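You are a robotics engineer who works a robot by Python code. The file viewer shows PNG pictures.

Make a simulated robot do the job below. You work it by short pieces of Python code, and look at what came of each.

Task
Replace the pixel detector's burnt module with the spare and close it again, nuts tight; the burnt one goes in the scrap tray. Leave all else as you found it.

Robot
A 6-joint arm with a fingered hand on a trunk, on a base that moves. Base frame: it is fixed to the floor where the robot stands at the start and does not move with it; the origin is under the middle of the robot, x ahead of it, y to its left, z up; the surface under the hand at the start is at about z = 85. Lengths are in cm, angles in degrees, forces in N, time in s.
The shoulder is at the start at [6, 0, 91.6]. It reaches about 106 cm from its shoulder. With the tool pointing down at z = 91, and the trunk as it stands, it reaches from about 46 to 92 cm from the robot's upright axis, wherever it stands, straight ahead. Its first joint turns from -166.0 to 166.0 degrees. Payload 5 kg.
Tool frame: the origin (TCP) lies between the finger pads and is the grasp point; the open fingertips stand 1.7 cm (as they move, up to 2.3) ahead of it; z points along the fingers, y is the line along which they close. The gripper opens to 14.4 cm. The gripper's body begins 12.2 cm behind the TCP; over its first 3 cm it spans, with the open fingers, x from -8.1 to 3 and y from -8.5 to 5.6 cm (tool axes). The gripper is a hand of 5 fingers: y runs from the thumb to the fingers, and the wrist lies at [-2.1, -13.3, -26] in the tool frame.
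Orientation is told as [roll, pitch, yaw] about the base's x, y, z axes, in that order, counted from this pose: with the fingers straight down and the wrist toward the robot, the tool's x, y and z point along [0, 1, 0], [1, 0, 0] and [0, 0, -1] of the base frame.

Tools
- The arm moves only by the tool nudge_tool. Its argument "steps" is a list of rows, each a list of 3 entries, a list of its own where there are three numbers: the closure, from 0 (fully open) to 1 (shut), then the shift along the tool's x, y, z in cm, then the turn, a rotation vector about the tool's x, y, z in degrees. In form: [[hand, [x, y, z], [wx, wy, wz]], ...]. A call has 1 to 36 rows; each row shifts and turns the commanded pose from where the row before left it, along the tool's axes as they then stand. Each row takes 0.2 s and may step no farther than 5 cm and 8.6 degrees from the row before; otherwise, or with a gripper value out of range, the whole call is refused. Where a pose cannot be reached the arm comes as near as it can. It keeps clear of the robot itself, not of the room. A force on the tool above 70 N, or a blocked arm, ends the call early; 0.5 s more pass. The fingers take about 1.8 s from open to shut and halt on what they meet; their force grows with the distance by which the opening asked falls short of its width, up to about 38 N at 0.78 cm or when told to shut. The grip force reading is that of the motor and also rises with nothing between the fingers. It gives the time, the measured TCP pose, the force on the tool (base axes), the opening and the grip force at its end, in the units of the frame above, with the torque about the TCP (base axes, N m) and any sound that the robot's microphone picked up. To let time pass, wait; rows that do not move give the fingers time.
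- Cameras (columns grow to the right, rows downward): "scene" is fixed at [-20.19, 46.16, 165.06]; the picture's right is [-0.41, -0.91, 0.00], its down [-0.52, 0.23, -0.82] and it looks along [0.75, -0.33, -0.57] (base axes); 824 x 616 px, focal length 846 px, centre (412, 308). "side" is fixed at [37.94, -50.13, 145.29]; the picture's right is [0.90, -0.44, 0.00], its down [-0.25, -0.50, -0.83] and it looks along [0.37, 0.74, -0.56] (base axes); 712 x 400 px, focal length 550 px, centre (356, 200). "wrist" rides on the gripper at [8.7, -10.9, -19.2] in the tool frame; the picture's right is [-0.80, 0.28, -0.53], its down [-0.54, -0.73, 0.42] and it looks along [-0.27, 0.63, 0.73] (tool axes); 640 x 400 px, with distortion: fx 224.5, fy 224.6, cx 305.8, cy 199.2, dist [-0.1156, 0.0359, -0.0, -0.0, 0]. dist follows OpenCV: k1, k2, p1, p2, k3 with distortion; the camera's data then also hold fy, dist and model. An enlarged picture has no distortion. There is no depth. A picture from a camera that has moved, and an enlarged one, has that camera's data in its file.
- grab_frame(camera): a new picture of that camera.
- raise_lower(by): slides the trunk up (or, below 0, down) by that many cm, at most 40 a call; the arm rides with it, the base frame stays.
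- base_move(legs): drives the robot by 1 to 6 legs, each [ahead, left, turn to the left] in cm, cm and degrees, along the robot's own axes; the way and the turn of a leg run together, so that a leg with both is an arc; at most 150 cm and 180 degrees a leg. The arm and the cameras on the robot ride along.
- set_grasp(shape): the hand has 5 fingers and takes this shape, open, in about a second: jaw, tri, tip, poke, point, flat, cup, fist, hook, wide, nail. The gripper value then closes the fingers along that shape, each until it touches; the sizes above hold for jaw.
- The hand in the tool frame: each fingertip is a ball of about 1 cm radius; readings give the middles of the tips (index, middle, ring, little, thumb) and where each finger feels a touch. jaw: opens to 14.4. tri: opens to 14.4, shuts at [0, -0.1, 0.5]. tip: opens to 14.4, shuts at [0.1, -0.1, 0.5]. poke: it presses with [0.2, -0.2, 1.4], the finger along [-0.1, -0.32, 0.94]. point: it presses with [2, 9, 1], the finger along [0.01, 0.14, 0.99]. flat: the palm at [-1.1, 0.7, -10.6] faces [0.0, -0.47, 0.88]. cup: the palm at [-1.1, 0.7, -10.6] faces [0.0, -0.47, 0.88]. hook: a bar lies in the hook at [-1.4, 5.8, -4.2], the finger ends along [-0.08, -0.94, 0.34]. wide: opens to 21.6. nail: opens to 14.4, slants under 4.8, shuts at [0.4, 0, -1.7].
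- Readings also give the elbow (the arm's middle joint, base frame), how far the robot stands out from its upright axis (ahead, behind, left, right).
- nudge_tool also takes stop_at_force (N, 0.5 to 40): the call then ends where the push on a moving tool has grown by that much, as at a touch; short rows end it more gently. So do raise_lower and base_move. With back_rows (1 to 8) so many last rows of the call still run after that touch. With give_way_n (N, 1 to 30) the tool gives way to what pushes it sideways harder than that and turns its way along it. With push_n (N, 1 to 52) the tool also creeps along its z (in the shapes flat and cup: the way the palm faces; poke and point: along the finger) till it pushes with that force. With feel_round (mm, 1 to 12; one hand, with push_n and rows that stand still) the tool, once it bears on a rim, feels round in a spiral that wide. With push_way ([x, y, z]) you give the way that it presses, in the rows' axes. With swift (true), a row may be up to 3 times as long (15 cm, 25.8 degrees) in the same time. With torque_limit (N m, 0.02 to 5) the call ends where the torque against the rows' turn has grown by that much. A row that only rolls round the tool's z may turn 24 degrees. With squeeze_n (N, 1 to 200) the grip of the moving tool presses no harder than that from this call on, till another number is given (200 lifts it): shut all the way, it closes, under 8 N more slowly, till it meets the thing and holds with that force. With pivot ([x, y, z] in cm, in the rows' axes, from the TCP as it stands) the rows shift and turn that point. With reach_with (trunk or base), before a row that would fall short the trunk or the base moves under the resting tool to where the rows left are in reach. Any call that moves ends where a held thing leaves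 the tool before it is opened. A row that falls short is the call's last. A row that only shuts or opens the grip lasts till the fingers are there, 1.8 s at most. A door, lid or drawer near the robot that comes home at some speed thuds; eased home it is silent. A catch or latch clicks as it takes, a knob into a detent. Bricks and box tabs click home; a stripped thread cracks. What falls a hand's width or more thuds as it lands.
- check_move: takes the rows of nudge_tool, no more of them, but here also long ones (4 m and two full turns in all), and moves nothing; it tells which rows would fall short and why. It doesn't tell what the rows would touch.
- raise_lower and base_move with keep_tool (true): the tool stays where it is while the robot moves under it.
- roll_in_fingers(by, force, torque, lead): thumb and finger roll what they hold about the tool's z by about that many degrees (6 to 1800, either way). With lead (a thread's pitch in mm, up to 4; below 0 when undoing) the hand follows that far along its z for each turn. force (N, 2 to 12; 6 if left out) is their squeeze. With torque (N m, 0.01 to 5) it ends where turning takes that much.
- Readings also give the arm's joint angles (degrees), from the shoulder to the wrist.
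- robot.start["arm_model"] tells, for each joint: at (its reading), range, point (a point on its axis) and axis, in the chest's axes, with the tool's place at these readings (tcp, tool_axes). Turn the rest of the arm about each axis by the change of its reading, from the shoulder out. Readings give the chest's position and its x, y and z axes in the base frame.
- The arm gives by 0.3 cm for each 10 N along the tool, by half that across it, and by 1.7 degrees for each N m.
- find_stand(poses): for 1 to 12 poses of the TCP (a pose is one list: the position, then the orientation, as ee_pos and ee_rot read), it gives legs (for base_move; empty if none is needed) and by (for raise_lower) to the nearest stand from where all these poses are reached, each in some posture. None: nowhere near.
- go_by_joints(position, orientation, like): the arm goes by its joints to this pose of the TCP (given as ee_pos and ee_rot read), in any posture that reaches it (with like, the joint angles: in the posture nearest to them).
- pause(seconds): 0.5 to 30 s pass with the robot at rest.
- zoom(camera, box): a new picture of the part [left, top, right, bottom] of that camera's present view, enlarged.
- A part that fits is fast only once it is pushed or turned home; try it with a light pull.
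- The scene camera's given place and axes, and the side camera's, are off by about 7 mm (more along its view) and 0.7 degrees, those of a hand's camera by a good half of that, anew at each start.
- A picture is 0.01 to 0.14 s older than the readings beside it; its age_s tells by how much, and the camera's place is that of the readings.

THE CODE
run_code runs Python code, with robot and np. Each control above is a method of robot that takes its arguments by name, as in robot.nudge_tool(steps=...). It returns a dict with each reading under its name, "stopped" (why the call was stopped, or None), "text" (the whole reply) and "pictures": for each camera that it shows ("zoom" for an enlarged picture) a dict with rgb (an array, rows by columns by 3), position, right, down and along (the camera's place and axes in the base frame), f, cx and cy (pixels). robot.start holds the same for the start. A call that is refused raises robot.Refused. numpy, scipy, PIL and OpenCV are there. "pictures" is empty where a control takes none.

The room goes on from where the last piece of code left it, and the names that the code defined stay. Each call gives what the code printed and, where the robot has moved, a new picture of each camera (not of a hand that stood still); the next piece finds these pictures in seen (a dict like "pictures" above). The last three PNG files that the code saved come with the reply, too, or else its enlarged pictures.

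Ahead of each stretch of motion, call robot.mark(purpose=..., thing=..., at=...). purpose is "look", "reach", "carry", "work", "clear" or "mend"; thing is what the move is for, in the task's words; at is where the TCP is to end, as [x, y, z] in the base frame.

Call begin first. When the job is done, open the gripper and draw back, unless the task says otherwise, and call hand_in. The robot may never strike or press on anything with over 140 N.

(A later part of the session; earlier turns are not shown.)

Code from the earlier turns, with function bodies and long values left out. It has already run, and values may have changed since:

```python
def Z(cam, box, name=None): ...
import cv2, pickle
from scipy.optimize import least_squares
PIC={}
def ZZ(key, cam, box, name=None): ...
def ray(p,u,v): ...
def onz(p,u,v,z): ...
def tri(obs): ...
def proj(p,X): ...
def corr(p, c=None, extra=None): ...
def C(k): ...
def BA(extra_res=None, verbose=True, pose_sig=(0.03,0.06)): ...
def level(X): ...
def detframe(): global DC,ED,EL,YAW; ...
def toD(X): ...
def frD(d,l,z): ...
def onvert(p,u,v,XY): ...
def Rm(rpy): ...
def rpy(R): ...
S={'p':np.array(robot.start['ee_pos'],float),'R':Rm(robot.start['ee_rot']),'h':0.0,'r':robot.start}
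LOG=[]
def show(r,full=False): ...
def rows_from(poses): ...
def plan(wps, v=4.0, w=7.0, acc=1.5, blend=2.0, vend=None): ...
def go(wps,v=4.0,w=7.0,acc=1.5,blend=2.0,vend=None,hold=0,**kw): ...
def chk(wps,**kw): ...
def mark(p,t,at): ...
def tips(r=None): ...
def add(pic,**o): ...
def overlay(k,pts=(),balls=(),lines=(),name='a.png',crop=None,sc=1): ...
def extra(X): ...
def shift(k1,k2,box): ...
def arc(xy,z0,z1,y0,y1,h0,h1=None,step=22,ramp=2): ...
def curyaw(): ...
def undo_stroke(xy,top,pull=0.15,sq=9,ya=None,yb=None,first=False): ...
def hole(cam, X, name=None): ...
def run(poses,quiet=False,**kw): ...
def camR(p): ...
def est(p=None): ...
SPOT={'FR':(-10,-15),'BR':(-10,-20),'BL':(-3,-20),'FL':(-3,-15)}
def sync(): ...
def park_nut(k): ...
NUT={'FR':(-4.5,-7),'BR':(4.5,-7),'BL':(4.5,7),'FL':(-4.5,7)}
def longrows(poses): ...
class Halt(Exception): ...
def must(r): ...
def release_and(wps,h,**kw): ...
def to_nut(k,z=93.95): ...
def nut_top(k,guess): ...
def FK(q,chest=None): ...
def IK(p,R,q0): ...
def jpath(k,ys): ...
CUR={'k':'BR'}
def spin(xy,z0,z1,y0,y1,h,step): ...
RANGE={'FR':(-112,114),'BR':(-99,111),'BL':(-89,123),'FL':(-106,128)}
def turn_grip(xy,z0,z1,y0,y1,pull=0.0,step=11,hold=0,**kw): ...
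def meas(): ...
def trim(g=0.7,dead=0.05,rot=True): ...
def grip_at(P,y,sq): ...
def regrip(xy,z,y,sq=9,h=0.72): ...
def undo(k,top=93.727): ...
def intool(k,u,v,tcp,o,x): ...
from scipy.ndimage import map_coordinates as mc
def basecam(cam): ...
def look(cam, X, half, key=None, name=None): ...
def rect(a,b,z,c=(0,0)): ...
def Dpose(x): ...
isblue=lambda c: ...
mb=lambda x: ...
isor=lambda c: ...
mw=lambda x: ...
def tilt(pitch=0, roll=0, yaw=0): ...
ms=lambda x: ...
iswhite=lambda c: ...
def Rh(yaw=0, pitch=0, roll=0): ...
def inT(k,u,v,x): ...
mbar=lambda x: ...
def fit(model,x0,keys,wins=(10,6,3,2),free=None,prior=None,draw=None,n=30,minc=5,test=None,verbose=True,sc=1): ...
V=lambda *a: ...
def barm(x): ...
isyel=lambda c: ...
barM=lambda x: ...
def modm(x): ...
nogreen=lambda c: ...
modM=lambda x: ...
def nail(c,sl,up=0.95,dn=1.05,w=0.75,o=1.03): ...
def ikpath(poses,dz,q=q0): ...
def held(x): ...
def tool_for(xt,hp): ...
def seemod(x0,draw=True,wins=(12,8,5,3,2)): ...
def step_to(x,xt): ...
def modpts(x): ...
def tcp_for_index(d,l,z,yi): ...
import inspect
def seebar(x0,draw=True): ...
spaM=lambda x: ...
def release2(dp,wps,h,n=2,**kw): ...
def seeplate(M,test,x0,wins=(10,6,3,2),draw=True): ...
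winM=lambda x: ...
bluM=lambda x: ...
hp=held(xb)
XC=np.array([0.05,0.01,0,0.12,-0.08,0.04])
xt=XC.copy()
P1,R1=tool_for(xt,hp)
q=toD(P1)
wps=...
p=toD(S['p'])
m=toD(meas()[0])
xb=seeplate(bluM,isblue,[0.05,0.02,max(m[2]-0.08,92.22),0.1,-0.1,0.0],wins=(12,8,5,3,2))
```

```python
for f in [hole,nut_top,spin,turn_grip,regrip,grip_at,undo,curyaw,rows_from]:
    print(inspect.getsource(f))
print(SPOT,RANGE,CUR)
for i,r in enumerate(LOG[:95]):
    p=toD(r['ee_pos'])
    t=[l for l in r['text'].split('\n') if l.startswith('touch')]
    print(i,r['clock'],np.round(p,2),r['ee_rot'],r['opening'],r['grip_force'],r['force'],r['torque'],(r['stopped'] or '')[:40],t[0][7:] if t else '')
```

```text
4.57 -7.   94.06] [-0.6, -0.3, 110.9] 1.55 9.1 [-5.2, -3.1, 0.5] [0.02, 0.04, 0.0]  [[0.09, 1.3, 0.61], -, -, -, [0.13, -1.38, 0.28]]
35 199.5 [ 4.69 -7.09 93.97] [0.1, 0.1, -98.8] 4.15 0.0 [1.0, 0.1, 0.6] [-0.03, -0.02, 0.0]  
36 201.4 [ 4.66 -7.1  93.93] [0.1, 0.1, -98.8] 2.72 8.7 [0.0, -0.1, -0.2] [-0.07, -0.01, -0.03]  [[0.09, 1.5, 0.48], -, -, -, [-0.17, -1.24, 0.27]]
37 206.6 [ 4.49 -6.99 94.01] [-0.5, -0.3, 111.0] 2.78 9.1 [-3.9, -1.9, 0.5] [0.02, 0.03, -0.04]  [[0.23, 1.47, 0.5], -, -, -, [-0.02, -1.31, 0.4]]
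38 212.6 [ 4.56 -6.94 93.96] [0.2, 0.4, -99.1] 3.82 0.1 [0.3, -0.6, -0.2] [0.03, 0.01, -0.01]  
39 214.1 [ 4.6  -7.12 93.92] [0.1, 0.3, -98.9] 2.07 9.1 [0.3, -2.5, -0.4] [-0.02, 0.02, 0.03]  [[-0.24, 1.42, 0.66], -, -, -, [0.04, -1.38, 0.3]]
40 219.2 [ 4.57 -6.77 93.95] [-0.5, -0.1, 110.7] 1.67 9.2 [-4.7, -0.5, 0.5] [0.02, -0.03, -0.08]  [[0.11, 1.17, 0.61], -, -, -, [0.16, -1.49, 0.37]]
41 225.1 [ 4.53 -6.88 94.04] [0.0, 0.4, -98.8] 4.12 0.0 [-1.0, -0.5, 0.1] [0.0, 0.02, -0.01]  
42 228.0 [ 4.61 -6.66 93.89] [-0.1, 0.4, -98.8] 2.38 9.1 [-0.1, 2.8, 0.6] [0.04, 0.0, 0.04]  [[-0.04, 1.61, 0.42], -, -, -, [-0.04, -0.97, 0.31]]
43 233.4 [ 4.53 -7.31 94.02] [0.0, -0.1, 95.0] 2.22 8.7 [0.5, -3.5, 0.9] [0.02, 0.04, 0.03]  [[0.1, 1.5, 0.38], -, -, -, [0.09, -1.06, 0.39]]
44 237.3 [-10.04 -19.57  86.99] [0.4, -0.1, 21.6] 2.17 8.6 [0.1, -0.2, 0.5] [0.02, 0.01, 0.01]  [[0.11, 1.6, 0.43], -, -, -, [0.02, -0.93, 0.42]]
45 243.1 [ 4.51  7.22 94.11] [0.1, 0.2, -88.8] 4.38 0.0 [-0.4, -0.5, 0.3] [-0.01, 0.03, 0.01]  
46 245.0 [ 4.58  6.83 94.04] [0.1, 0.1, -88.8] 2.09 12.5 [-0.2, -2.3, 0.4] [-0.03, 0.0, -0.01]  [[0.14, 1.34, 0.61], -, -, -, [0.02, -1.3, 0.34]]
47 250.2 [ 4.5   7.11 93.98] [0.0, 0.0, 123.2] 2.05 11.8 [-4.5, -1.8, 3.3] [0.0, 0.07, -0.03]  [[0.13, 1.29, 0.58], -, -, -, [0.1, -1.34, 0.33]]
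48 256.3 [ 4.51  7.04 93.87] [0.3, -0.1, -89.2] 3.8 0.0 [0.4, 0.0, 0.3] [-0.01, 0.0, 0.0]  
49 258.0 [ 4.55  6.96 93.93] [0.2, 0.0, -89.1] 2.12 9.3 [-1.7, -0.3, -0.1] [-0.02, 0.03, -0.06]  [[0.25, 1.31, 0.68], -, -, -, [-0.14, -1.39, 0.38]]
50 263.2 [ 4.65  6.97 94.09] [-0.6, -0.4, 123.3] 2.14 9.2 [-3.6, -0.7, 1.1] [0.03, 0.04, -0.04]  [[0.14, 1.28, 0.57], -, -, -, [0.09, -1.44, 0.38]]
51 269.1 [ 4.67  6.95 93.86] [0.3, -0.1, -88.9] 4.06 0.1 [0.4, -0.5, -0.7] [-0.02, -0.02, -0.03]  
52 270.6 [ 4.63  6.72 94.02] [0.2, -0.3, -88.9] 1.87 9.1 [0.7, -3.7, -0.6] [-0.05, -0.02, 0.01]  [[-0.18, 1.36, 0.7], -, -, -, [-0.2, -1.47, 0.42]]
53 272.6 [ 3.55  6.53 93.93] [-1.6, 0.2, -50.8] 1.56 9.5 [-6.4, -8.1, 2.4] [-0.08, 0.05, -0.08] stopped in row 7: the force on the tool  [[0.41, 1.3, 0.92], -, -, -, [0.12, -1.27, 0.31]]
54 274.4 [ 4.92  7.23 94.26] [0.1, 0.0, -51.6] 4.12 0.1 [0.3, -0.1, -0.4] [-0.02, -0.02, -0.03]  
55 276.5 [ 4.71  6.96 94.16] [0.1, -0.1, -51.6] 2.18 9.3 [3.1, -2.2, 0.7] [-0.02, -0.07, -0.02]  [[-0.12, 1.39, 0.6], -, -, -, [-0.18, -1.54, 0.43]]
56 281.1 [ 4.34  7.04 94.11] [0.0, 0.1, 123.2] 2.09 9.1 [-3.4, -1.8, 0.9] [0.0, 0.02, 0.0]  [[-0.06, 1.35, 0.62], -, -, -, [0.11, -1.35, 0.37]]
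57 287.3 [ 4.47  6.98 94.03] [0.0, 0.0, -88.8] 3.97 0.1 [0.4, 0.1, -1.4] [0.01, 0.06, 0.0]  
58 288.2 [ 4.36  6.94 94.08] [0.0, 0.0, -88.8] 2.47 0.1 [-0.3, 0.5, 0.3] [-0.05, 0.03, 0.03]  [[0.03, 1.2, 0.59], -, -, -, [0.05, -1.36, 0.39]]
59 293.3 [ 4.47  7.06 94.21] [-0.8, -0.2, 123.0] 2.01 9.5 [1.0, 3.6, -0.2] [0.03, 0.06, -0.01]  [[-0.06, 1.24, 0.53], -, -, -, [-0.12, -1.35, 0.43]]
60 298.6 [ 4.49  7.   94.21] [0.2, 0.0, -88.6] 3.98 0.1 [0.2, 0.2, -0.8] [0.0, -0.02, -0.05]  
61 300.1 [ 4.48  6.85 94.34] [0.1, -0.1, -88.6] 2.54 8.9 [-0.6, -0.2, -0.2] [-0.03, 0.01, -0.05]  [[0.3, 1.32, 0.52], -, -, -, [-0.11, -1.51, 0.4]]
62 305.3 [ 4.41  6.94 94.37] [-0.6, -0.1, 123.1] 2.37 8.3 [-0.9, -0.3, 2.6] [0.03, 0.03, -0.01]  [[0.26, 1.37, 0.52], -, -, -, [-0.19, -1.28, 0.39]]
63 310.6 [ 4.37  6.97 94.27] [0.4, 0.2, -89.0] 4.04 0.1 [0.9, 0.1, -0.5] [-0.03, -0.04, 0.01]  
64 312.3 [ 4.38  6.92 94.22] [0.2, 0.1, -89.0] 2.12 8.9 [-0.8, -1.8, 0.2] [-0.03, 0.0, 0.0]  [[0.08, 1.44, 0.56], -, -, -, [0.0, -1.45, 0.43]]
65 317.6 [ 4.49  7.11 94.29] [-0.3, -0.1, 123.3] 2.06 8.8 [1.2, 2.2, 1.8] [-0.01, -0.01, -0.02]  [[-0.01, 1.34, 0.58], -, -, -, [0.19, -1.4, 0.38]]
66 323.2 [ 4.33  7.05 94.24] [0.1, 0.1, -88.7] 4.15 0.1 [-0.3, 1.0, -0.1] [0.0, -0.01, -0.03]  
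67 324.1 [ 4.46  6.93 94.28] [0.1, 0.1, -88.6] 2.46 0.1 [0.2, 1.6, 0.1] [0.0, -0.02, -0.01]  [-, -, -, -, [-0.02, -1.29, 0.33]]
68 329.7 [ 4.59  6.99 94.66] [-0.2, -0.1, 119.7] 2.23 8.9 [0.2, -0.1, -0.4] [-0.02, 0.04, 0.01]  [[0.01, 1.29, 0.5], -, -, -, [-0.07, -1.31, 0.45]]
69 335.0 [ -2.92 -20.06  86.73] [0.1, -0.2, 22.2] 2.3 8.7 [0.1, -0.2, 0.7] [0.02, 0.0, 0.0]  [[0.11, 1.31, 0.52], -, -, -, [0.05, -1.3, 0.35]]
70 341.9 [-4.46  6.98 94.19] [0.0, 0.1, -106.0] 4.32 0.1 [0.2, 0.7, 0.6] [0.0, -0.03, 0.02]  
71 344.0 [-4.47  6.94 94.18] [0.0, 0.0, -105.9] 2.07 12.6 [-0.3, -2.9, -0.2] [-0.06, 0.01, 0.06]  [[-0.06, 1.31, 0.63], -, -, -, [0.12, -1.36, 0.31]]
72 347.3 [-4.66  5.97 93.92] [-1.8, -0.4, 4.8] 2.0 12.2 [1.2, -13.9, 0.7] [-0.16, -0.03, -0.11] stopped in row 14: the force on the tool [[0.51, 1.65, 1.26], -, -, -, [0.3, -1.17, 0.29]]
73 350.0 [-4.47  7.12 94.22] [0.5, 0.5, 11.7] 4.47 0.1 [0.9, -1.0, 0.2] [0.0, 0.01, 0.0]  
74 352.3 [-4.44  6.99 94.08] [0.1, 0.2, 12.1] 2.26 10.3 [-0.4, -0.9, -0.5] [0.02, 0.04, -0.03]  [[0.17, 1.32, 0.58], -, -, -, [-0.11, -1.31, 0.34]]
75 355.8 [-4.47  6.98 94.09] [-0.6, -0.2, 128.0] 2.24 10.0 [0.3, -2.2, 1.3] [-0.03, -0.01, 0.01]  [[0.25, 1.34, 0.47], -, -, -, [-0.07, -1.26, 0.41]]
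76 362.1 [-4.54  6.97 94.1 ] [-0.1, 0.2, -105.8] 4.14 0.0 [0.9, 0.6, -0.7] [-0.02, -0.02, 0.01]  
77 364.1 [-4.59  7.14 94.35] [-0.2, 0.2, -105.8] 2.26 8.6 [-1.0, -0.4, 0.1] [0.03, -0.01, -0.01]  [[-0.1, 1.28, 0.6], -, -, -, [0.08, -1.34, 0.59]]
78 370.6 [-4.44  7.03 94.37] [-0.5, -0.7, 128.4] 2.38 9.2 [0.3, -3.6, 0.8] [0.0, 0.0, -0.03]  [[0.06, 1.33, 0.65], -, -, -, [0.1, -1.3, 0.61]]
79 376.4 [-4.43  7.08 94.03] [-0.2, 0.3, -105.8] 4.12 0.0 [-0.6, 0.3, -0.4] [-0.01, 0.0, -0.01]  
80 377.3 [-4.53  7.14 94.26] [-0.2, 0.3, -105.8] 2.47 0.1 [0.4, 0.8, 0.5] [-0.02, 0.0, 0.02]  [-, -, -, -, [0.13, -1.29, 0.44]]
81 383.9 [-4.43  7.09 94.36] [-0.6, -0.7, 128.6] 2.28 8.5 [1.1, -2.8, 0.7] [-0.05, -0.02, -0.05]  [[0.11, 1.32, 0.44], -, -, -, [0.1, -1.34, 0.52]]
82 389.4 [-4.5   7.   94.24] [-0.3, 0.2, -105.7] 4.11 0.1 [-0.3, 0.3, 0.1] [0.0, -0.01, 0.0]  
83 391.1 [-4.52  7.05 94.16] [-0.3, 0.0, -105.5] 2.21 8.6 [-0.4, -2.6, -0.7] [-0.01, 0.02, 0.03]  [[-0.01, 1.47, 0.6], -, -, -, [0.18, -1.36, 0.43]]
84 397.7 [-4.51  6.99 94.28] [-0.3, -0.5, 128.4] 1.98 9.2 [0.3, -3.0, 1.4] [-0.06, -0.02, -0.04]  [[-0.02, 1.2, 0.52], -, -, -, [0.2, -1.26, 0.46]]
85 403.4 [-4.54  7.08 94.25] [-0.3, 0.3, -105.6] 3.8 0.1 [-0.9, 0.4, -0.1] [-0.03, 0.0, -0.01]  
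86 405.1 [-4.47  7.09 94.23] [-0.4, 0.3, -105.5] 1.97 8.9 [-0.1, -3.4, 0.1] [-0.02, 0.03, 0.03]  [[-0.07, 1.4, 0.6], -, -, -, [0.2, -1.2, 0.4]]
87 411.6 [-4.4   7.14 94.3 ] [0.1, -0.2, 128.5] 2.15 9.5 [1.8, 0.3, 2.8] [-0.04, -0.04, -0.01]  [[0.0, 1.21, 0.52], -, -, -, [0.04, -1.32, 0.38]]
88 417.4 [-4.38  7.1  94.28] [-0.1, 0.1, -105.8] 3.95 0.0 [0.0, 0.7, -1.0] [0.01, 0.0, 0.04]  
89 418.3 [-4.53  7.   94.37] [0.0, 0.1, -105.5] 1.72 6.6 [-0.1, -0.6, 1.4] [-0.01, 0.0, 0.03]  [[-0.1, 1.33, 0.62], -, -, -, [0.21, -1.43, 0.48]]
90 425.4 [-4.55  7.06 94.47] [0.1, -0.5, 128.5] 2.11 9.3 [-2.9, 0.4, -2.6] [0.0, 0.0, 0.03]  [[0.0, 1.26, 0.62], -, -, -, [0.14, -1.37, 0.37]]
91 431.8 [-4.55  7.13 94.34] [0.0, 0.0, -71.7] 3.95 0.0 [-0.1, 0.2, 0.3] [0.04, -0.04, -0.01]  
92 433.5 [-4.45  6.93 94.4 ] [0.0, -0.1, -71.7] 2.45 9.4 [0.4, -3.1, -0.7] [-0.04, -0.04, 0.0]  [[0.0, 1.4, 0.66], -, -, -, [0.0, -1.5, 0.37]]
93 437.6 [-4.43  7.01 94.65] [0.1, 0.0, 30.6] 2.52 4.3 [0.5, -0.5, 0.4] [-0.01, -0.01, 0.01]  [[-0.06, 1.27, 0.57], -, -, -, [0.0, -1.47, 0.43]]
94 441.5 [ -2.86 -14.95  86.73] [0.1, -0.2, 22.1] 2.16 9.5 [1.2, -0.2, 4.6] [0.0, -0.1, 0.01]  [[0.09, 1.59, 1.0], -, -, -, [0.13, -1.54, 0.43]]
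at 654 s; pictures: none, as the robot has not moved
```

```python
for i,r in enumerate(LOG[:35]):
    p=toD(r['ee_pos'])
    known=('clock','ee_pos','ee_rot','force','torque','opening','grip_force','shape','fingertips','joint angles','elbow','trunk travel','robot x','stands out','chest','touch','mean','joints')
    t=[l for l in r['text'].split('\n') if not l.startswith(known)]
    print(i,r['clock'],np.round(p,2),r['ee_rot'],r['opening'],r['grip_force'],r['force'],r['torque'],t)
```

```text
0 0.9 [-15.5  -20.46 103.79] [0.0, 0.0, -0.1] 14.0 0.1 [0.4, -0.5, -0.5] [0.0, 0.0, -0.02] []
1 3.9 [-4.25 -7.33 99.26] [0.1, 0.1, 21.5] 4.42 0.0 [-0.3, -0.2, -0.2] [-0.01, 0.02, 0.01] []
2 5.7 [-4.56 -7.14 93.9 ] [0.0, -0.2, 21.4] 4.65 0.1 [1.4, -1.1, 3.3] [0.04, 0.0, -0.03] []
3 7.0 [-4.43 -7.17 94.11] [0.0, 0.0, 21.5] 3.54 0.1 [0.3, -0.1, 0.8] [0.02, 0.05, 0.01] []
4 54.8 [-4.78 -7.08 94.8 ] [-0.3, -0.3, 18.9] 4.65 0.0 [-1.0, 0.2, -0.2] [0.01, 0.01, 0.03] ['fingers rolled: -360.0', 'strokes: 3']
5 57.6 [-4.41 -6.98 93.79] [0.3, 0.1, -68.4] 3.63 0.1 [-0.9, 0.6, -0.1] [0.01, 0.04, -0.04] []
6 59.5 [-4.41 -7.01 93.77] [0.1, 0.0, -68.4] 1.38 14.2 [1.0, -1.6, -0.2] [0.01, -0.04, -0.05] []
7 64.7 [-4.36 -7.05 94.1 ] [0.0, 0.0, 110.7] 0.97 13.5 [-4.8, 2.2, 2.3] [0.02, 0.01, -0.01] []
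8 91.0 [-4.51 -7.02 94.03] [0.2, 0.0, 113.7] 1.93 9.0 [-0.7, 0.8, -5.4] [0.02, 0.02, -0.03] []
9 97.5 [-4.63 -6.77 93.98] [0.2, 0.0, -108.0] 3.98 0.1 [0.0, 0.1, -0.2] [0.02, -0.01, 0.02] []
10 98.8 [-4.68 -6.98 93.99] [0.1, 0.0, -108.0] 2.06 9.5 [-1.9, -3.2, -0.1] [0.0, 0.04, -0.05] []
11 104.2 [-4.58 -6.86 94.2 ] [0.3, -0.1, 114.0] 1.71 8.9 [0.5, 3.7, 0.3] [0.01, 0.03, -0.04] []
12 109.8 [-4.53 -6.9  94.03] [-0.2, -0.2, -108.2] 4.25 0.0 [0.4, 0.6, -0.4] [0.03, 0.04, -0.02] []
13 111.3 [-4.58 -6.91 94.  ] [-0.3, -0.2, -108.2] 2.5 8.7 [-0.6, -0.5, -0.9] [0.03, 0.02, 0.0] []
14 117.0 [-4.57 -7.06 94.3 ] [0.3, -0.1, 113.9] 2.39 9.4 [-0.4, 1.0, -2.7] [0.02, -0.02, -0.03] []
15 123.1 [-4.53 -7.04 94.27] [0.0, -0.1, -108.1] 4.15 0.2 [0.8, 1.1, -0.3] [-0.03, 0.0, 0.01] []
16 124.4 [-4.6  -6.91 94.15] [-0.1, -0.1, -108.1] 2.03 8.6 [-0.8, -1.7, 0.0] [-0.05, -0.01, -0.04] []
17 129.8 [-4.54 -6.96 94.35] [0.2, -0.2, 113.5] 2.18 8.9 [0.2, 0.2, 0.4] [0.0, 0.01, 0.0] []
18 134.8 [ -9.98 -14.95  86.8 ] [0.2, -0.2, 21.6] 2.2 8.8 [-0.6, -1.1, 0.6] [-0.03, -0.02, 0.03] []
19 136.3 [ -9.98 -14.94  86.78] [0.2, -0.2, 21.6] 4.6 9.2 [-0.1, 0.9, 0.6] [-0.02, -0.03, -0.01] []
20 137.0 [-10.03 -14.91  86.69] [0.2, -0.2, 21.6] 3.46 8.7 [0.1, 0.5, -0.2] [0.02, 0.01, -0.02] ['stopped in row 1: the held thing left the tool; the commanded pose is now the measured one']
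21 138.5 [-10.03 -14.91  86.73] [0.2, -0.2, 21.6] 2.82 13.2 [0.1, 0.3, 1.0] [-0.01, -0.01, 0.02] []
22 145.4 [ 4.58 -6.92 94.14] [-0.1, -0.2, -108.1] 4.15 0.1 [0.2, -0.2, -0.1] [0.0, 0.02, -0.02] []
23 147.1 [ 4.49 -7.04 94.08] [-0.1, -0.3, -108.1] 2.1 13.2 [-0.8, -2.0, 0.3] [0.0, 0.04, 0.03] []
24 152.1 [ 4.76 -7.08 93.97] [-0.6, -0.2, 116.2] 2.06 13.0 [-0.7, 0.7, 2.0] [0.06, 0.0, -0.02] []
25 157.5 [ 4.68 -7.2  93.82] [0.2, 0.0, -108.1] 3.99 0.1 [0.8, -0.5, -0.9] [0.03, -0.03, 0.0] []
26 159.6 [ 4.56 -7.51 93.85] [0.3, -0.2, -108.0] 1.28 9.1 [5.1, -5.1, 1.0] [0.03, -0.04, 0.0] []
27 164.6 [ 4.39 -6.8  93.94] [-0.2, -0.3, 116.3] 1.0 9.0 [-10.0, 2.3, 0.9] [0.0, -0.07, -0.02] []
28 171.3 [ 4.57 -6.98 93.67] [0.0, 0.2, -107.7] 4.22 0.1 [-0.7, 0.2, 0.0] [-0.03, -0.01, 0.01] []
29 173.6 [ 4.46 -7.22 94.01] [0.1, -0.2, -107.7] 1.26 8.9 [-0.8, -6.4, 2.5] [-0.01, -0.01, 0.05] []
30 174.8 [ 4.43 -7.37 93.93] [-0.1, -0.5, -101.6] 1.0 8.7 [-0.5, -4.0, 0.0] [-0.01, -0.02, 0.01] ["stopped in row 3: the force on the tool changed by as much as was asked; the commanded pose now lies on the row's line, as far along as the tool got"]
31 180.0 [ 4.55 -6.78 94.2 ] [-0.4, -0.1, 111.3] 0.69 9.6 [-2.8, 3.3, 1.3] [-0.02, 0.0, 0.01] []
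32 186.1 [ 4.65 -7.07 94.07] [0.3, 0.2, -98.9] 4.02 0.0 [0.5, 0.1, 0.4] [0.03, 0.01, 0.01] []
33 187.6 [ 4.61 -7.09 94.06] [0.2, 0.2, -98.9] 2.02 6.1 [-1.9, -0.1, 0.8] [-0.02, 0.0, -0.01] []
34 192.7 [ 4.57 -7.   94.06] [-0.6, -0.3, 110.9] 1.55 9.1 [-5.2, -3.1, 0.5] [0.02, 0.04, 0.0] []
at 654 s; pictures: none, as the robot has not moved
```

```python
NR,NH,NB=1.39,1.52,0.41
def nutfit(x0,keys,wins=(10,6,3,2),free=(0,1,2),draw=None,verbose=True,dark=75,R_=None):
    # x=[d,l,top,rot d,rot l]; silhouette (dark inside) and bore of a knurled nut
    x=np.array(list(x0)+[0,0,0],float)[:6]; free=list(free); nr=R_ or NR
    G={k:cv2.GaussianBlur(PIC[k]['rgb'].astype(np.float32),(0,0),0.8) for k in keys}; Q={k:C(k) for k in keys}
    def local(k):
        t,R=Dpose(x); v=R.T@(np.array(Q[k]['position'])-t); a0=np.arctan2(v[1],v[0])
        A=[];D=[];K=[]
        for r,z,aa,kind in ((nr,0,np.linspace(92,268,45),0),(nr,-NH,np.linspace(-88,88,45),0),(NB,0,np.linspace(100,260,16),1),(NB,0,np.linspace(-80,80,16),1),(nr,0,np.linspace(-80,80,30),2)):
            a=a0+np.radians(aa); A.append(np.c_[r*np.cos(a),r*np.sin(a),np.full(len(a),z)]); D.append(np.c_[np.cos(a),np.sin(a),0*a]); K+= [kind]*len(a)
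        for s in(-1,1):
            a=a0+s*np.pi/2; z=np.linspace(-0.15,-NH+0.15,12); A.append(np.c_[np.full(12,nr*np.cos(a)),np.full(12,nr*np.sin(a)),z]); D.append(np.tile([np.cos(a),np.sin(a),0],(12,1))); K+=[3]*12
        A=np.concatenate(A);D=np.concatenate(D);K=np.array(K); T=np.where((K==3)[:,None],[0,0,1.],np.c_[-D[:,1],D[:,0],0*D[:,0]])
        return A,D,T,K
    W=lambda x,A:A@Dpose(x)[1].T+Dpose(x)[0]
    for w in wins:
        obs=[]
        for k in keys:
            A,D,T,K=local(k); q=Q[k]; uv=proj(q,W(x,A)); d=proj(q,W(x,A+0.03*T))-uv; d/=np.linalg.norm(d,axis=1)[:,None]; nn=np.stack([-d[:,1],d[:,0]],1)
            nn*=np.sign(((proj(q,W(x,A+0.03*D))-uv)*nn).sum(1))[:,None]
            s=np.arange(-w-1,w+1.01,0.25); prof=0
            for o in(-1.5,0,1.5):
                U=uv[:,None,:]+s[None,:,None]*nn[:,None,:]+o*d[:,None,:]
                prof=prof+np.stack([mc(G[k][...,c],[U[...,1],U[...,0]],order=1,mode='nearest') for c in range(3)],-1)/3
            df=prof[:,8:]-prof[:,:-8]; g=df.max(-1); g=np.where((K==2)[:,None],-df.mean(-1),g); so=s[4:-4]
            inside=prof[:,:-8].max(-1); g=np.where(inside<dark+35,g,0)
            j=(g*np.exp(-0.5*(so/(2.0*w))**2)).argmax(1); gm=g[np.arange(len(j)),j]
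            ok=(gm>np.where(K==2,4,np.where(K==1,6,9)))&(j>0)&(j<len(so)-1)
            obs.append((k,A[ok],(uv+so[j][:,None]*nn)[ok],nn[ok],np.where(K[ok]==2,0.4,1.0)))
        def res(y):
            z=x.copy(); z[free]=y
            return np.concatenate([((proj(Q[k],W(z,A))-e)*nn).sum(1)*wt for k,A,e,nn,wt in obs if len(A)]+[(z-np.array(list(x0)+[0,0,0],float)[:6])[free]/np.array([1,1,0.5,3,3,3])[free]])
        x[free]=least_squares(res,x[free],loss='cauchy',f_scale=max(0.7,w/5)).x
    r=res(x[free])
    if verbose: print('nut',np.round(x[:5],3),'n',[len(o[1]) for o in obs],'inl %.2f'%np.mean(abs(r)<1),'med %.2f'%np.median(abs(r)))
    if draw:
        from PIL import Image,ImageDraw
        ims=[]
        for k,A,e,nn,wt in obs:
            A2=local(k)[0]; uv=proj(Q[k],W(x,A2)); c=uv.mean(0); hw=max(np.ptp(uv[:,0]),np.ptp(uv[:,1]))*1.05
            rgb=np.clip(255*(PIC[k]['rgb']/255.)**0.7,0,255).astype(np.uint8)
            im=Image.fromarray(rgb).transform((420,420),Image.EXTENT,(c[0]-hw+.5,c[1]-hw+.5,c[0]+hw+.5,c[1]+hw+.5),Image.BICUBIC); dr=ImageDraw.Draw(im); sc=210/hw
            for u in (uv-c+hw)*sc: dr.point([tuple(u),tuple(u+[1,0]),tuple(u+[0,1]),tuple(u+[1,1])],fill=(255,0,255))
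            ims.append(np.array(im))
        Image.fromarray(np.concatenate(ims,1)).save(draw)
    return x
TN={}
for k,s in dict(FR=(-10,-15),BR=(-9.7,-19.6),BL=(-2.9,-20.1),FL=(-2.9,-15)).items():
    X=frD(*s,86.0); look('scene',X,3,key='sN'); look('side',X,3,key='dN')
    TN[k]=nutfit([*s,86.58],['sN','dN'],wins=(20,12,6,3,2),draw={'FR':'a.png','BR':'b.png','BL':'c.png'}.get(k))
```

```text
nut [ -9.957 -14.918  86.417   0.      0.   ] n [79, 93] inl 0.68 med 0.69
nut [ -9.657 -19.655  86.404   0.      0.   ] n [77, 83] inl 0.73 med 0.53
nut [ -2.889 -20.038  86.421   0.      0.   ] n [79, 86] inl 0.75 med 0.52
nut [ -2.992 -14.979  86.429   0.      0.   ] n [82, 90] inl 0.70 med 0.64
at 654 s; pictures: a.png, b.png, c.png
```

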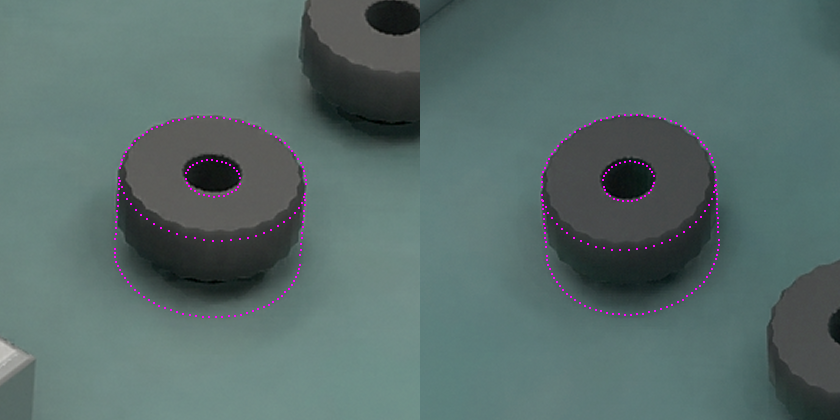

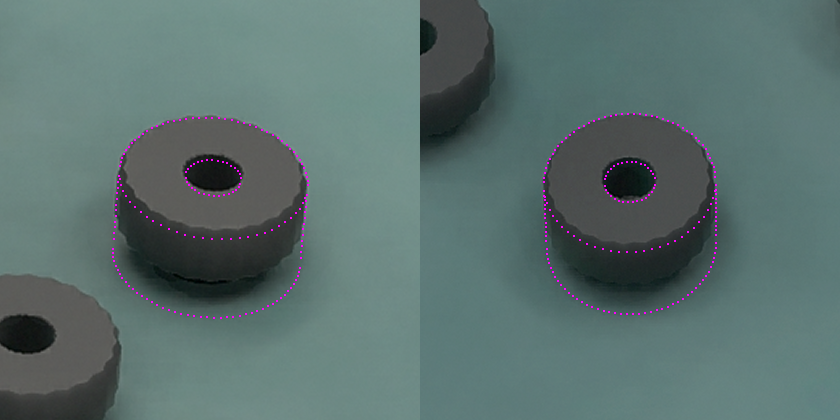

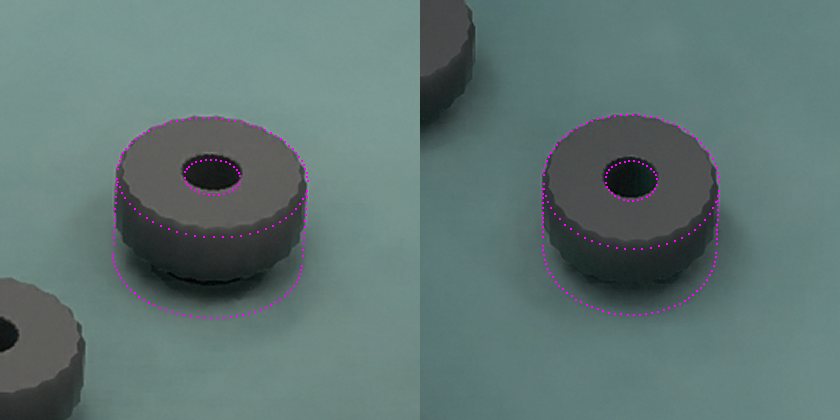

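```python
NR,NB=1.385,0.44
for NH in (0.75,0.85,0.95):
    k='BL'; s=(-2.9,-20.05)
    X=frD(*s,86.0); look('scene',X,3,key='sN'); look('side',X,3,key='dN')
    nutfit([*s,86.5],['sN','dN'],wins=(8,5,3,2))
NH=0.85
for k,s in dict(FR=(-10,-15),BR=(-9.7,-19.6),BL=(-2.9,-20.1),FL=(-2.9,-15)).items():
    X=frD(*s,86.0); look('scene',X,3,key='sN'); look('side',X,3,key='dN')
    TN[k]=nutfit([*s,86.5],['sN','dN'],wins=(12,6,3,2),draw={'FR':'a.png','BR':'b.png'}.get(k))
```

```text
nut [ -2.889 -20.034  86.436   0.      0.   ] n [110, 122] inl 0.77 med 0.53
nut [ -2.887 -20.031  86.465   0.      0.   ] n [121, 114] inl 0.72 med 0.54
nut [ -2.885 -20.031  86.457   0.      0.   ] n [106, 105] inl 0.64 med 0.60
nut [ -9.954 -14.911  86.449   0.      0.   ] n [115, 107] inl 0.73 med 0.54
nut [ -9.656 -19.643  86.443   0.      0.   ] n [113, 108] inl 0.70 med 0.48
nut [ -2.887 -20.031  86.464   0.      0.   ] n [120, 114] inl 0.72 med 0.55
nut [ -2.992 -14.968  86.459   0.      0.   ] n [113, 114] inl 0.68 med 0.59
at 654 s; pictures: a.png, b.png
```

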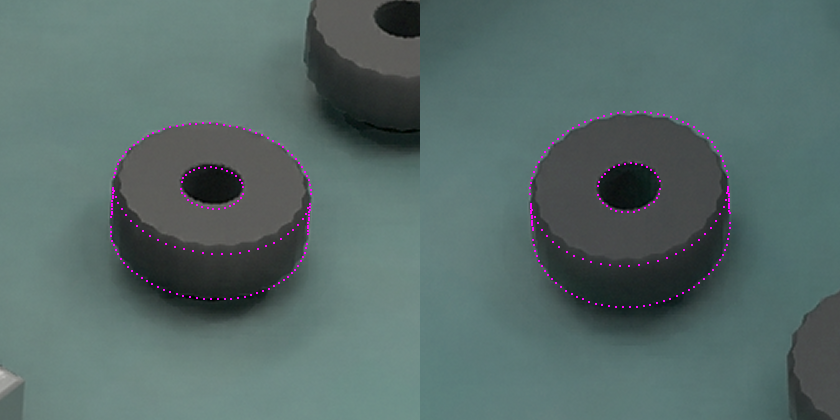

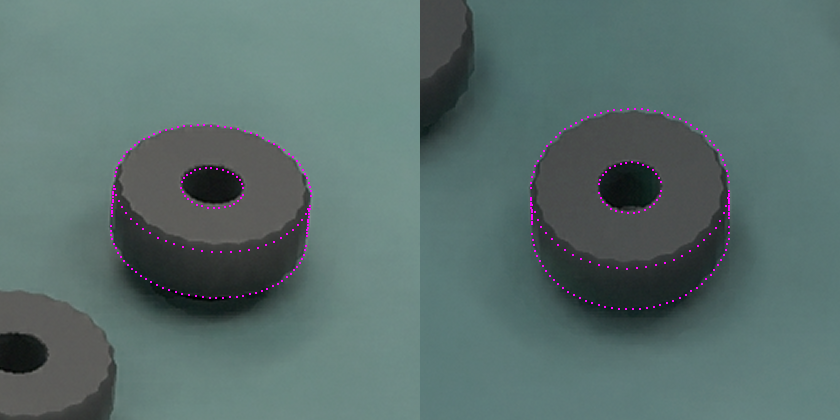

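```python
p=toD(S['p']); n=TN['FR']
mark('clear','blue frame',frD(p[0]+0.1,p[1],96.5))
r=release2(0.08*np.r_[ED[:2],0]+[0,0,0.05],[(frD(p[0]+0.1,p[1],96.0),None,0.11)],0.11,n=2,v=3,acc=1.2,vend=3,hold=0)
RN=Rm([0,0,YAW])
mark('reach','nut',frD(n[0],n[1],86.8))
wps=[(frD(-1.5,-2.5,97.5),None,None),(frD(n[0],n[1],96.0),RN,0.1),(frD(n[0],n[1],93.5),RN,0.1)]
r=must(go(wps,v=3.2,acc=1.5,blend=1.5,vend=1.0,hold=0))
r=robot.set_grasp(shape='tip'); show(r); S['h']=0
look('scene',frD(0,0,92),11.5,key='sP');look('side',frD(0,0,92),13,key='dP')
xb=fit(bluM,[0.02,-0.06,92.22,0.1,-0.1,0],['sP','dP'],wins=(6,3,2),test=isblue,draw=['a.png','b.png'])
```

```text
t 656.8 pos [59.93, 16.45, 96.1] D [ 0.166  0.017 96.1  ] rot [-0.1, -0.8, 21.5] F [-1.0, -0.7, -0.8] T [0.01, -0.02, -0.01] open 12.81 grip 0.0 stopped None
   | joints allow a turn about the tool's z of: [140.0, -110.0]
   err [ 0.146 -0.039  0.1  ]
t 659.5 pos [56.06, -0.94, 93.52] D [ -9.847 -14.718  93.52 ] rot [-0.2, 0.1, 21.8] F [-0.7, -0.6, 0.9] T [0.03, 0.0, 0.0] open 12.85 grip 0.1 stopped None
   | joints allow a turn about the tool's z of: [180.0, -90.0]
   err [0.029 0.219 0.02 ]
t 660.4 pos [56.05, -0.94, 93.54] D [ -9.856 -14.715  93.54 ] rot [-0.2, 0.1, 21.8] F [-0.6, 0.1, 0.2] T [-0.03, -0.01, -0.01] open 13.05 grip 0.0 stopped None
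fit [ 0.109 -0.088 92.213  0.072 -0.077  0.029] n [239, 12] inl 0.98 med 0.24
at 661 s; pictures: scene, wrist, side, a.png, b.png
```

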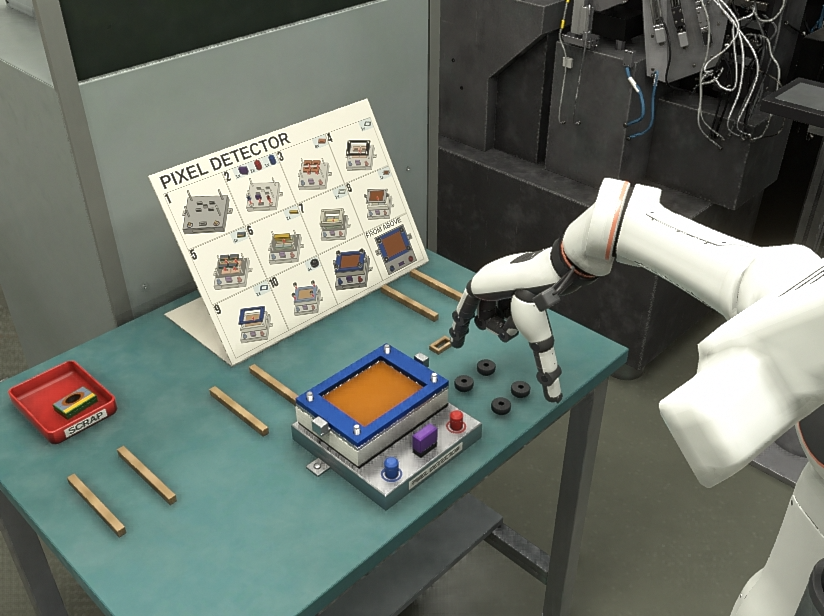

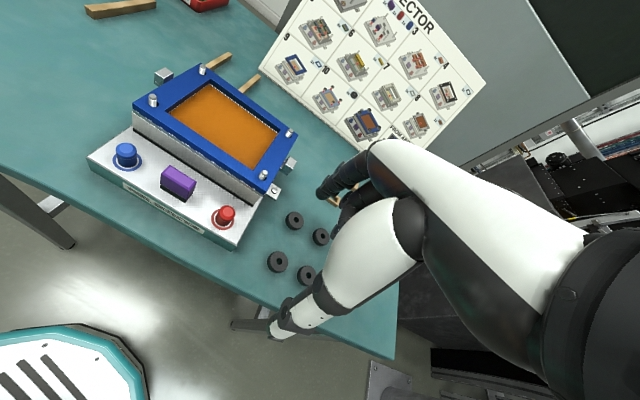

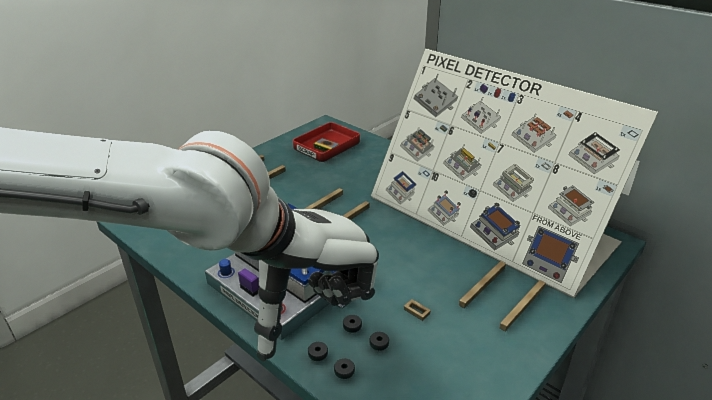

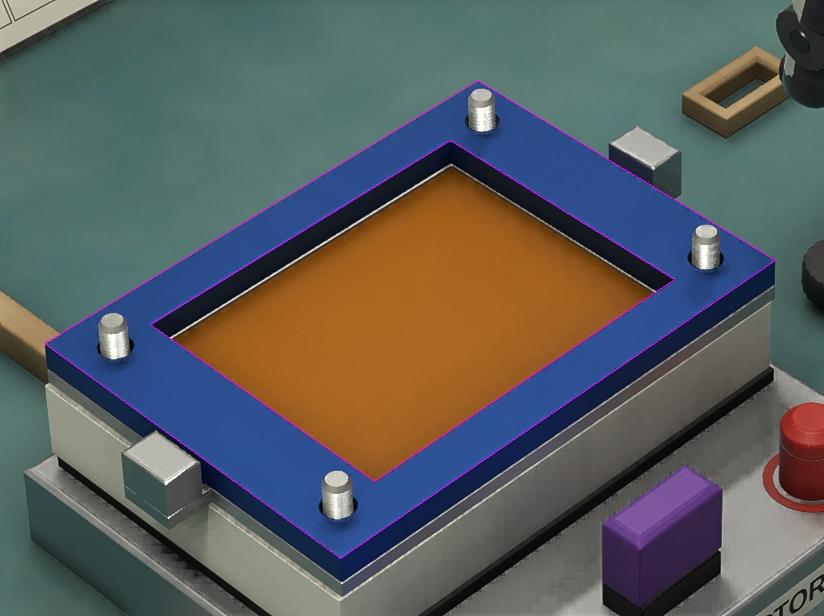

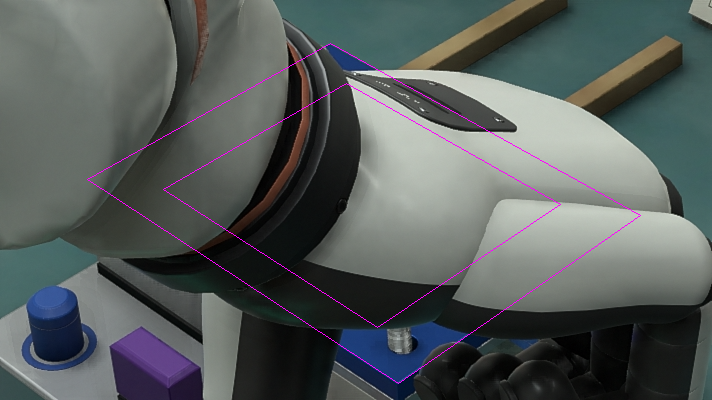

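```python
def studfit(k,keys,draw=None,free=(0,1,2)):
    x0=[NUT[k][0]+0.04,NUT[k][1],93.3,0,0,0]; t,R=Dpose(x0); E=[]
    a=np.radians(np.arange(0,361,30)); P=np.c_[0.27*np.cos(a),0.27*np.sin(a),0*a]
    E=[(P[i],P[i+1]) for i in range(12)]
    for key in keys:
        v=R.T@(np.array(C(key)['position'])-t); a0=np.arctan2(v[1],v[0]); c={'scene':'s','side':'d'}[PIC[key]['cam']]
        for s in(-1,1):
            q=0.39*np.array([np.cos(a0+s*np.pi/2),np.sin(a0+s*np.pi/2),0]); E.append((q+[0,0,-0.25],q+[0,0,-0.8],c))
    return fit(lambda x:E,x0,keys,wins=(3,2,1.5),free=list(free),n=6,draw=draw,sc=1)
for k in NUT: look('scene',frD(*NUT[k],93),2,key='sT'+k)
ST={}
for k in ['FR','BR','FL','BL']:
    ST[k]=studfit(k,['sT'+k,'dG' if k!='BL' else 'dB'],draw=['a.png','b.png'] if k=='FR' else None)
```

```text
fit [-4.495 -6.994 93.291  0.     0.     0.   ] n [75, 55] inl 1.00 med 0.15
fit [ 4.509 -6.983 93.291  0.     0.     0.   ] n [67, 66] inl 1.00 med 0.13
fit [-4.499  7.017 93.283  0.     0.     0.   ] n [60, 56] inl 1.00 med 0.12
fit [ 4.493  7.029 93.306  0.     0.     0.   ] n [69, 84] inl 1.00 med 0.10
at 663 s; pictures: a.png, b.png
```

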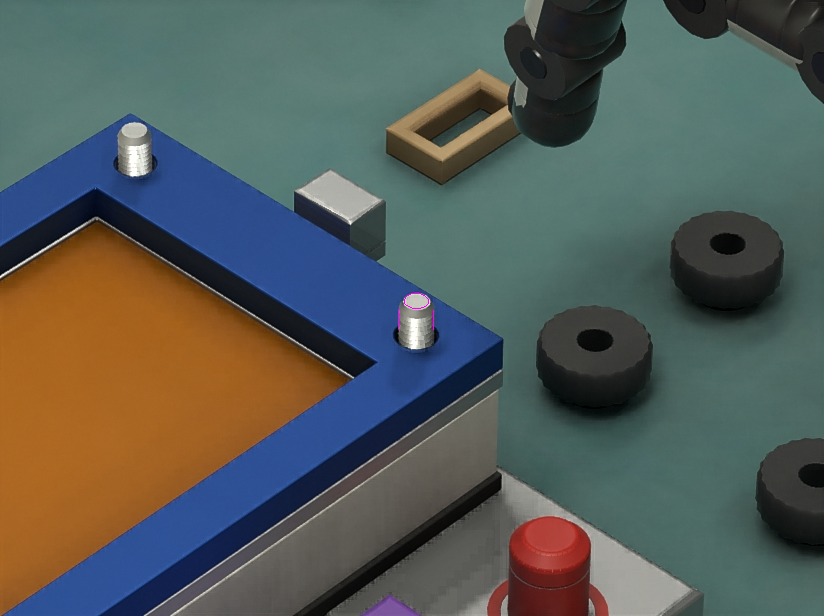

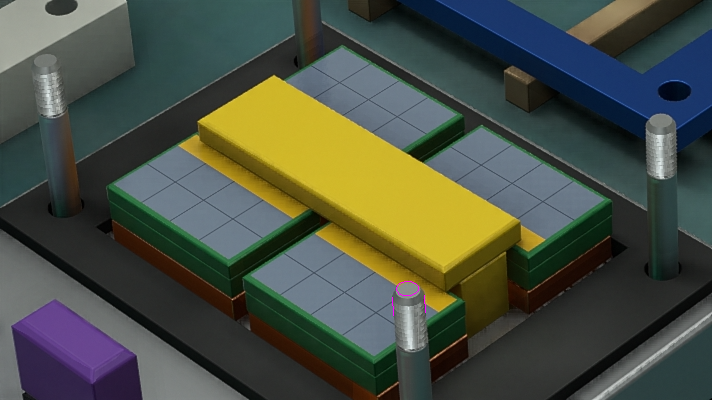

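```python
print(trim())
n=TN['FR']; tgt=frD(n[0],n[1],86.85)
r=must(go([(frD(n[0],n[1],88.6),RN,0.70),(tgt,RN,0.70)],v=1.2,acc=0.6,blend=0.6,vend=0.2,stop_at_force=5,hold=1))
print(toD(meas()[0]),[np.round(toD(t),2) for t in tips()[[0,4]]])
look('scene',frD(n[0],n[1],86.5),3,key='sN',name='a.png'); look('side',frD(n[0],n[1],86.5),3,key='dN',name='b.png'); look('wrist',frD(n[0],n[1],86.5),3,key='wN',name='c.png')
```

```text
(array([-0.  ,  0.12,  0.03]), array([-0.19,  0.06,  0.15]))
t 668.3 pos [56.1, -1.26, 86.77] D [ -9.928 -15.03   86.77 ] rot [-0.2, 0.0, 21.8] F [0.0, -0.2, 0.3] T [-0.01, -0.05, -0.05] open 4.42 grip 0.1 stopped None
   | touch: [[0.44, 3.32, 1.79], -, -, -, -]
   | joints allow a turn about the tool's z of: [10.0, -90.0]
   err [ 0.069 -0.101 -0.08 ]
[ -9.894 -15.105  86.713] [array([ -6.85, -15.01,  86.27]), array([-13.29, -15.01,  86.32])]
at 668 s; pictures: scene, wrist, side, a.png, b.png, c.png
```

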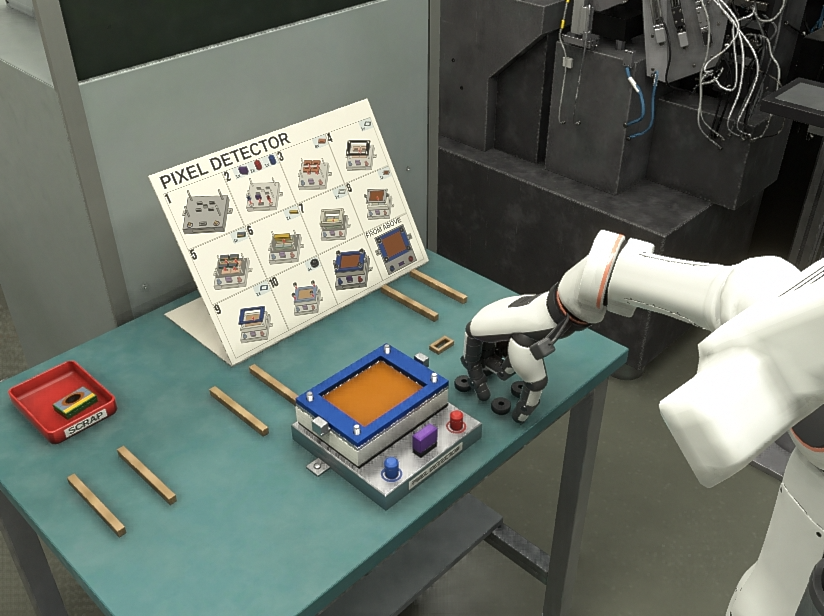

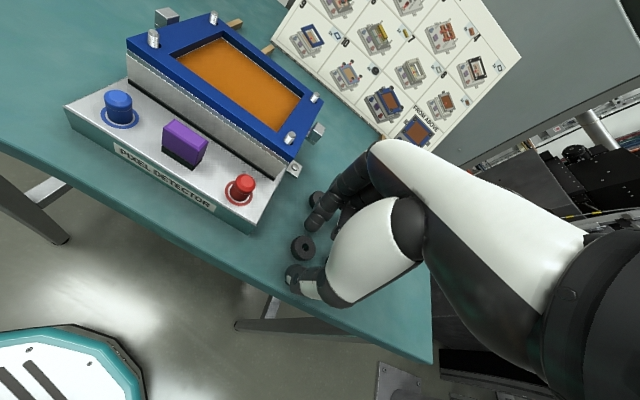

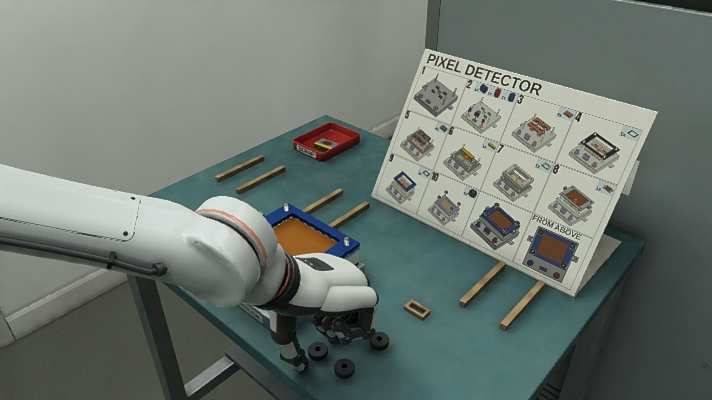

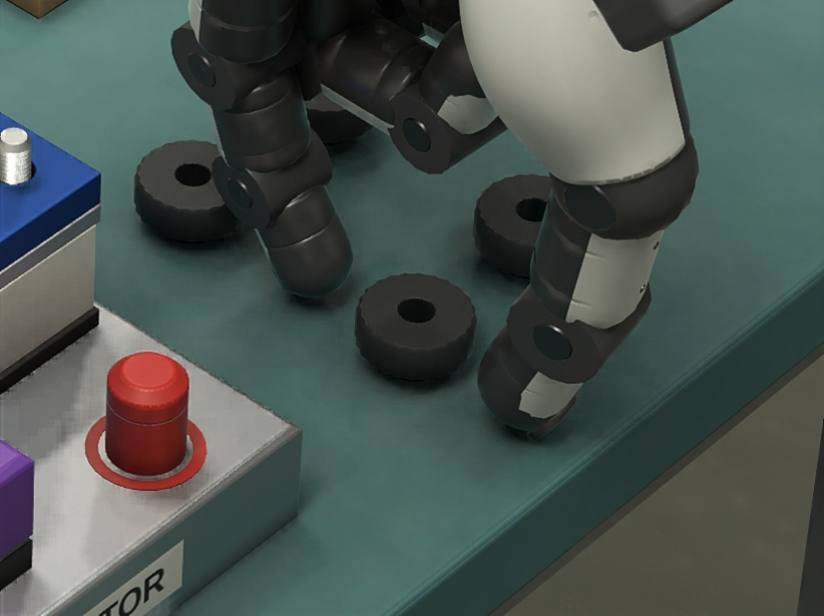

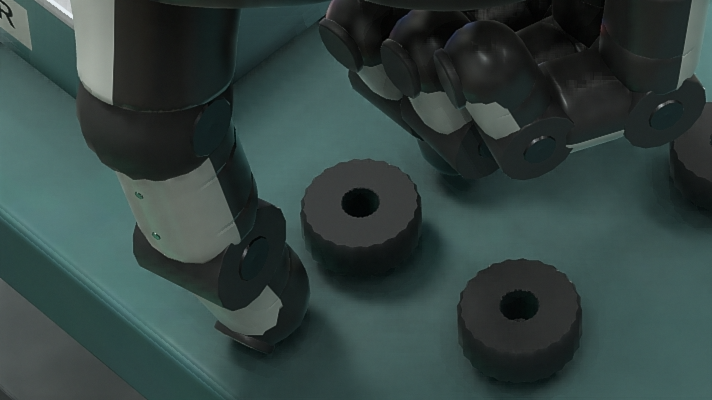

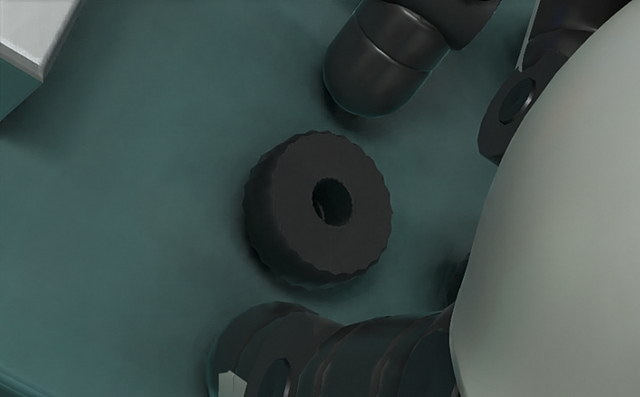

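```python
p=toD(S['p']); q=frD(p[0]+0.02,p[1]+0.09,p[2]+0.03)
r=must(run([(q,RN,0.72),(q,RN,1.0),(q,RN,1.0),(q,RN,1.0)],squeeze_n=9))
def seenut(x0,wins=(12,6,3,2),keys=('sN','dN'),free=(0,1,2),draw='a.png'):
    X=frD(x0[0],x0[1],x0[2]-0.3); look('scene',X,3,key='sN'); look('side',X,3,key='dN'); look('wrist',X,3,key='wN',name='c.png')
    return nutfit(x0[:3],list(keys),wins=wins,free=free,draw=draw)
xn=seenut(n)
xnw=nutfit(xn[:3],['wN'],wins=(20,12,6,3,2),draw='b.png',free=(0,1))
print(toD(meas()[0]),toD(est()[0]))
```

```text
t 670.8 pos [56.15, -1.23, 86.81] D [ -9.87  -15.021  86.81 ] rot [-0.2, 0.1, 21.8] F [0.8, -0.1, -0.1] T [0.0, -0.01, 0.0] open 2.33 grip 8.6 stopped None
   | mean force: [-0.04, -0.01, 0.13]
   | touch: [[0.21, 1.48, 0.48], -, -, -, [0.05, -1.27, 0.43]]
   | joints allow a turn about the tool's z of: [10.0, -90.0]
   err [ 0.133 -0.162 -0.07 ]
nut [ -9.686 -14.917  86.507   0.      0.   ] n [70, 33] inl 0.72 med 0.44
nut [ -9.808 -15.04   86.507   0.      0.   ] n [67] inl 0.91 med 0.34
[ -9.911 -15.066  86.751] [ -9.952 -15.111  86.693]
at 671 s; pictures: scene, wrist, side, c.png, a.png, b.png
```

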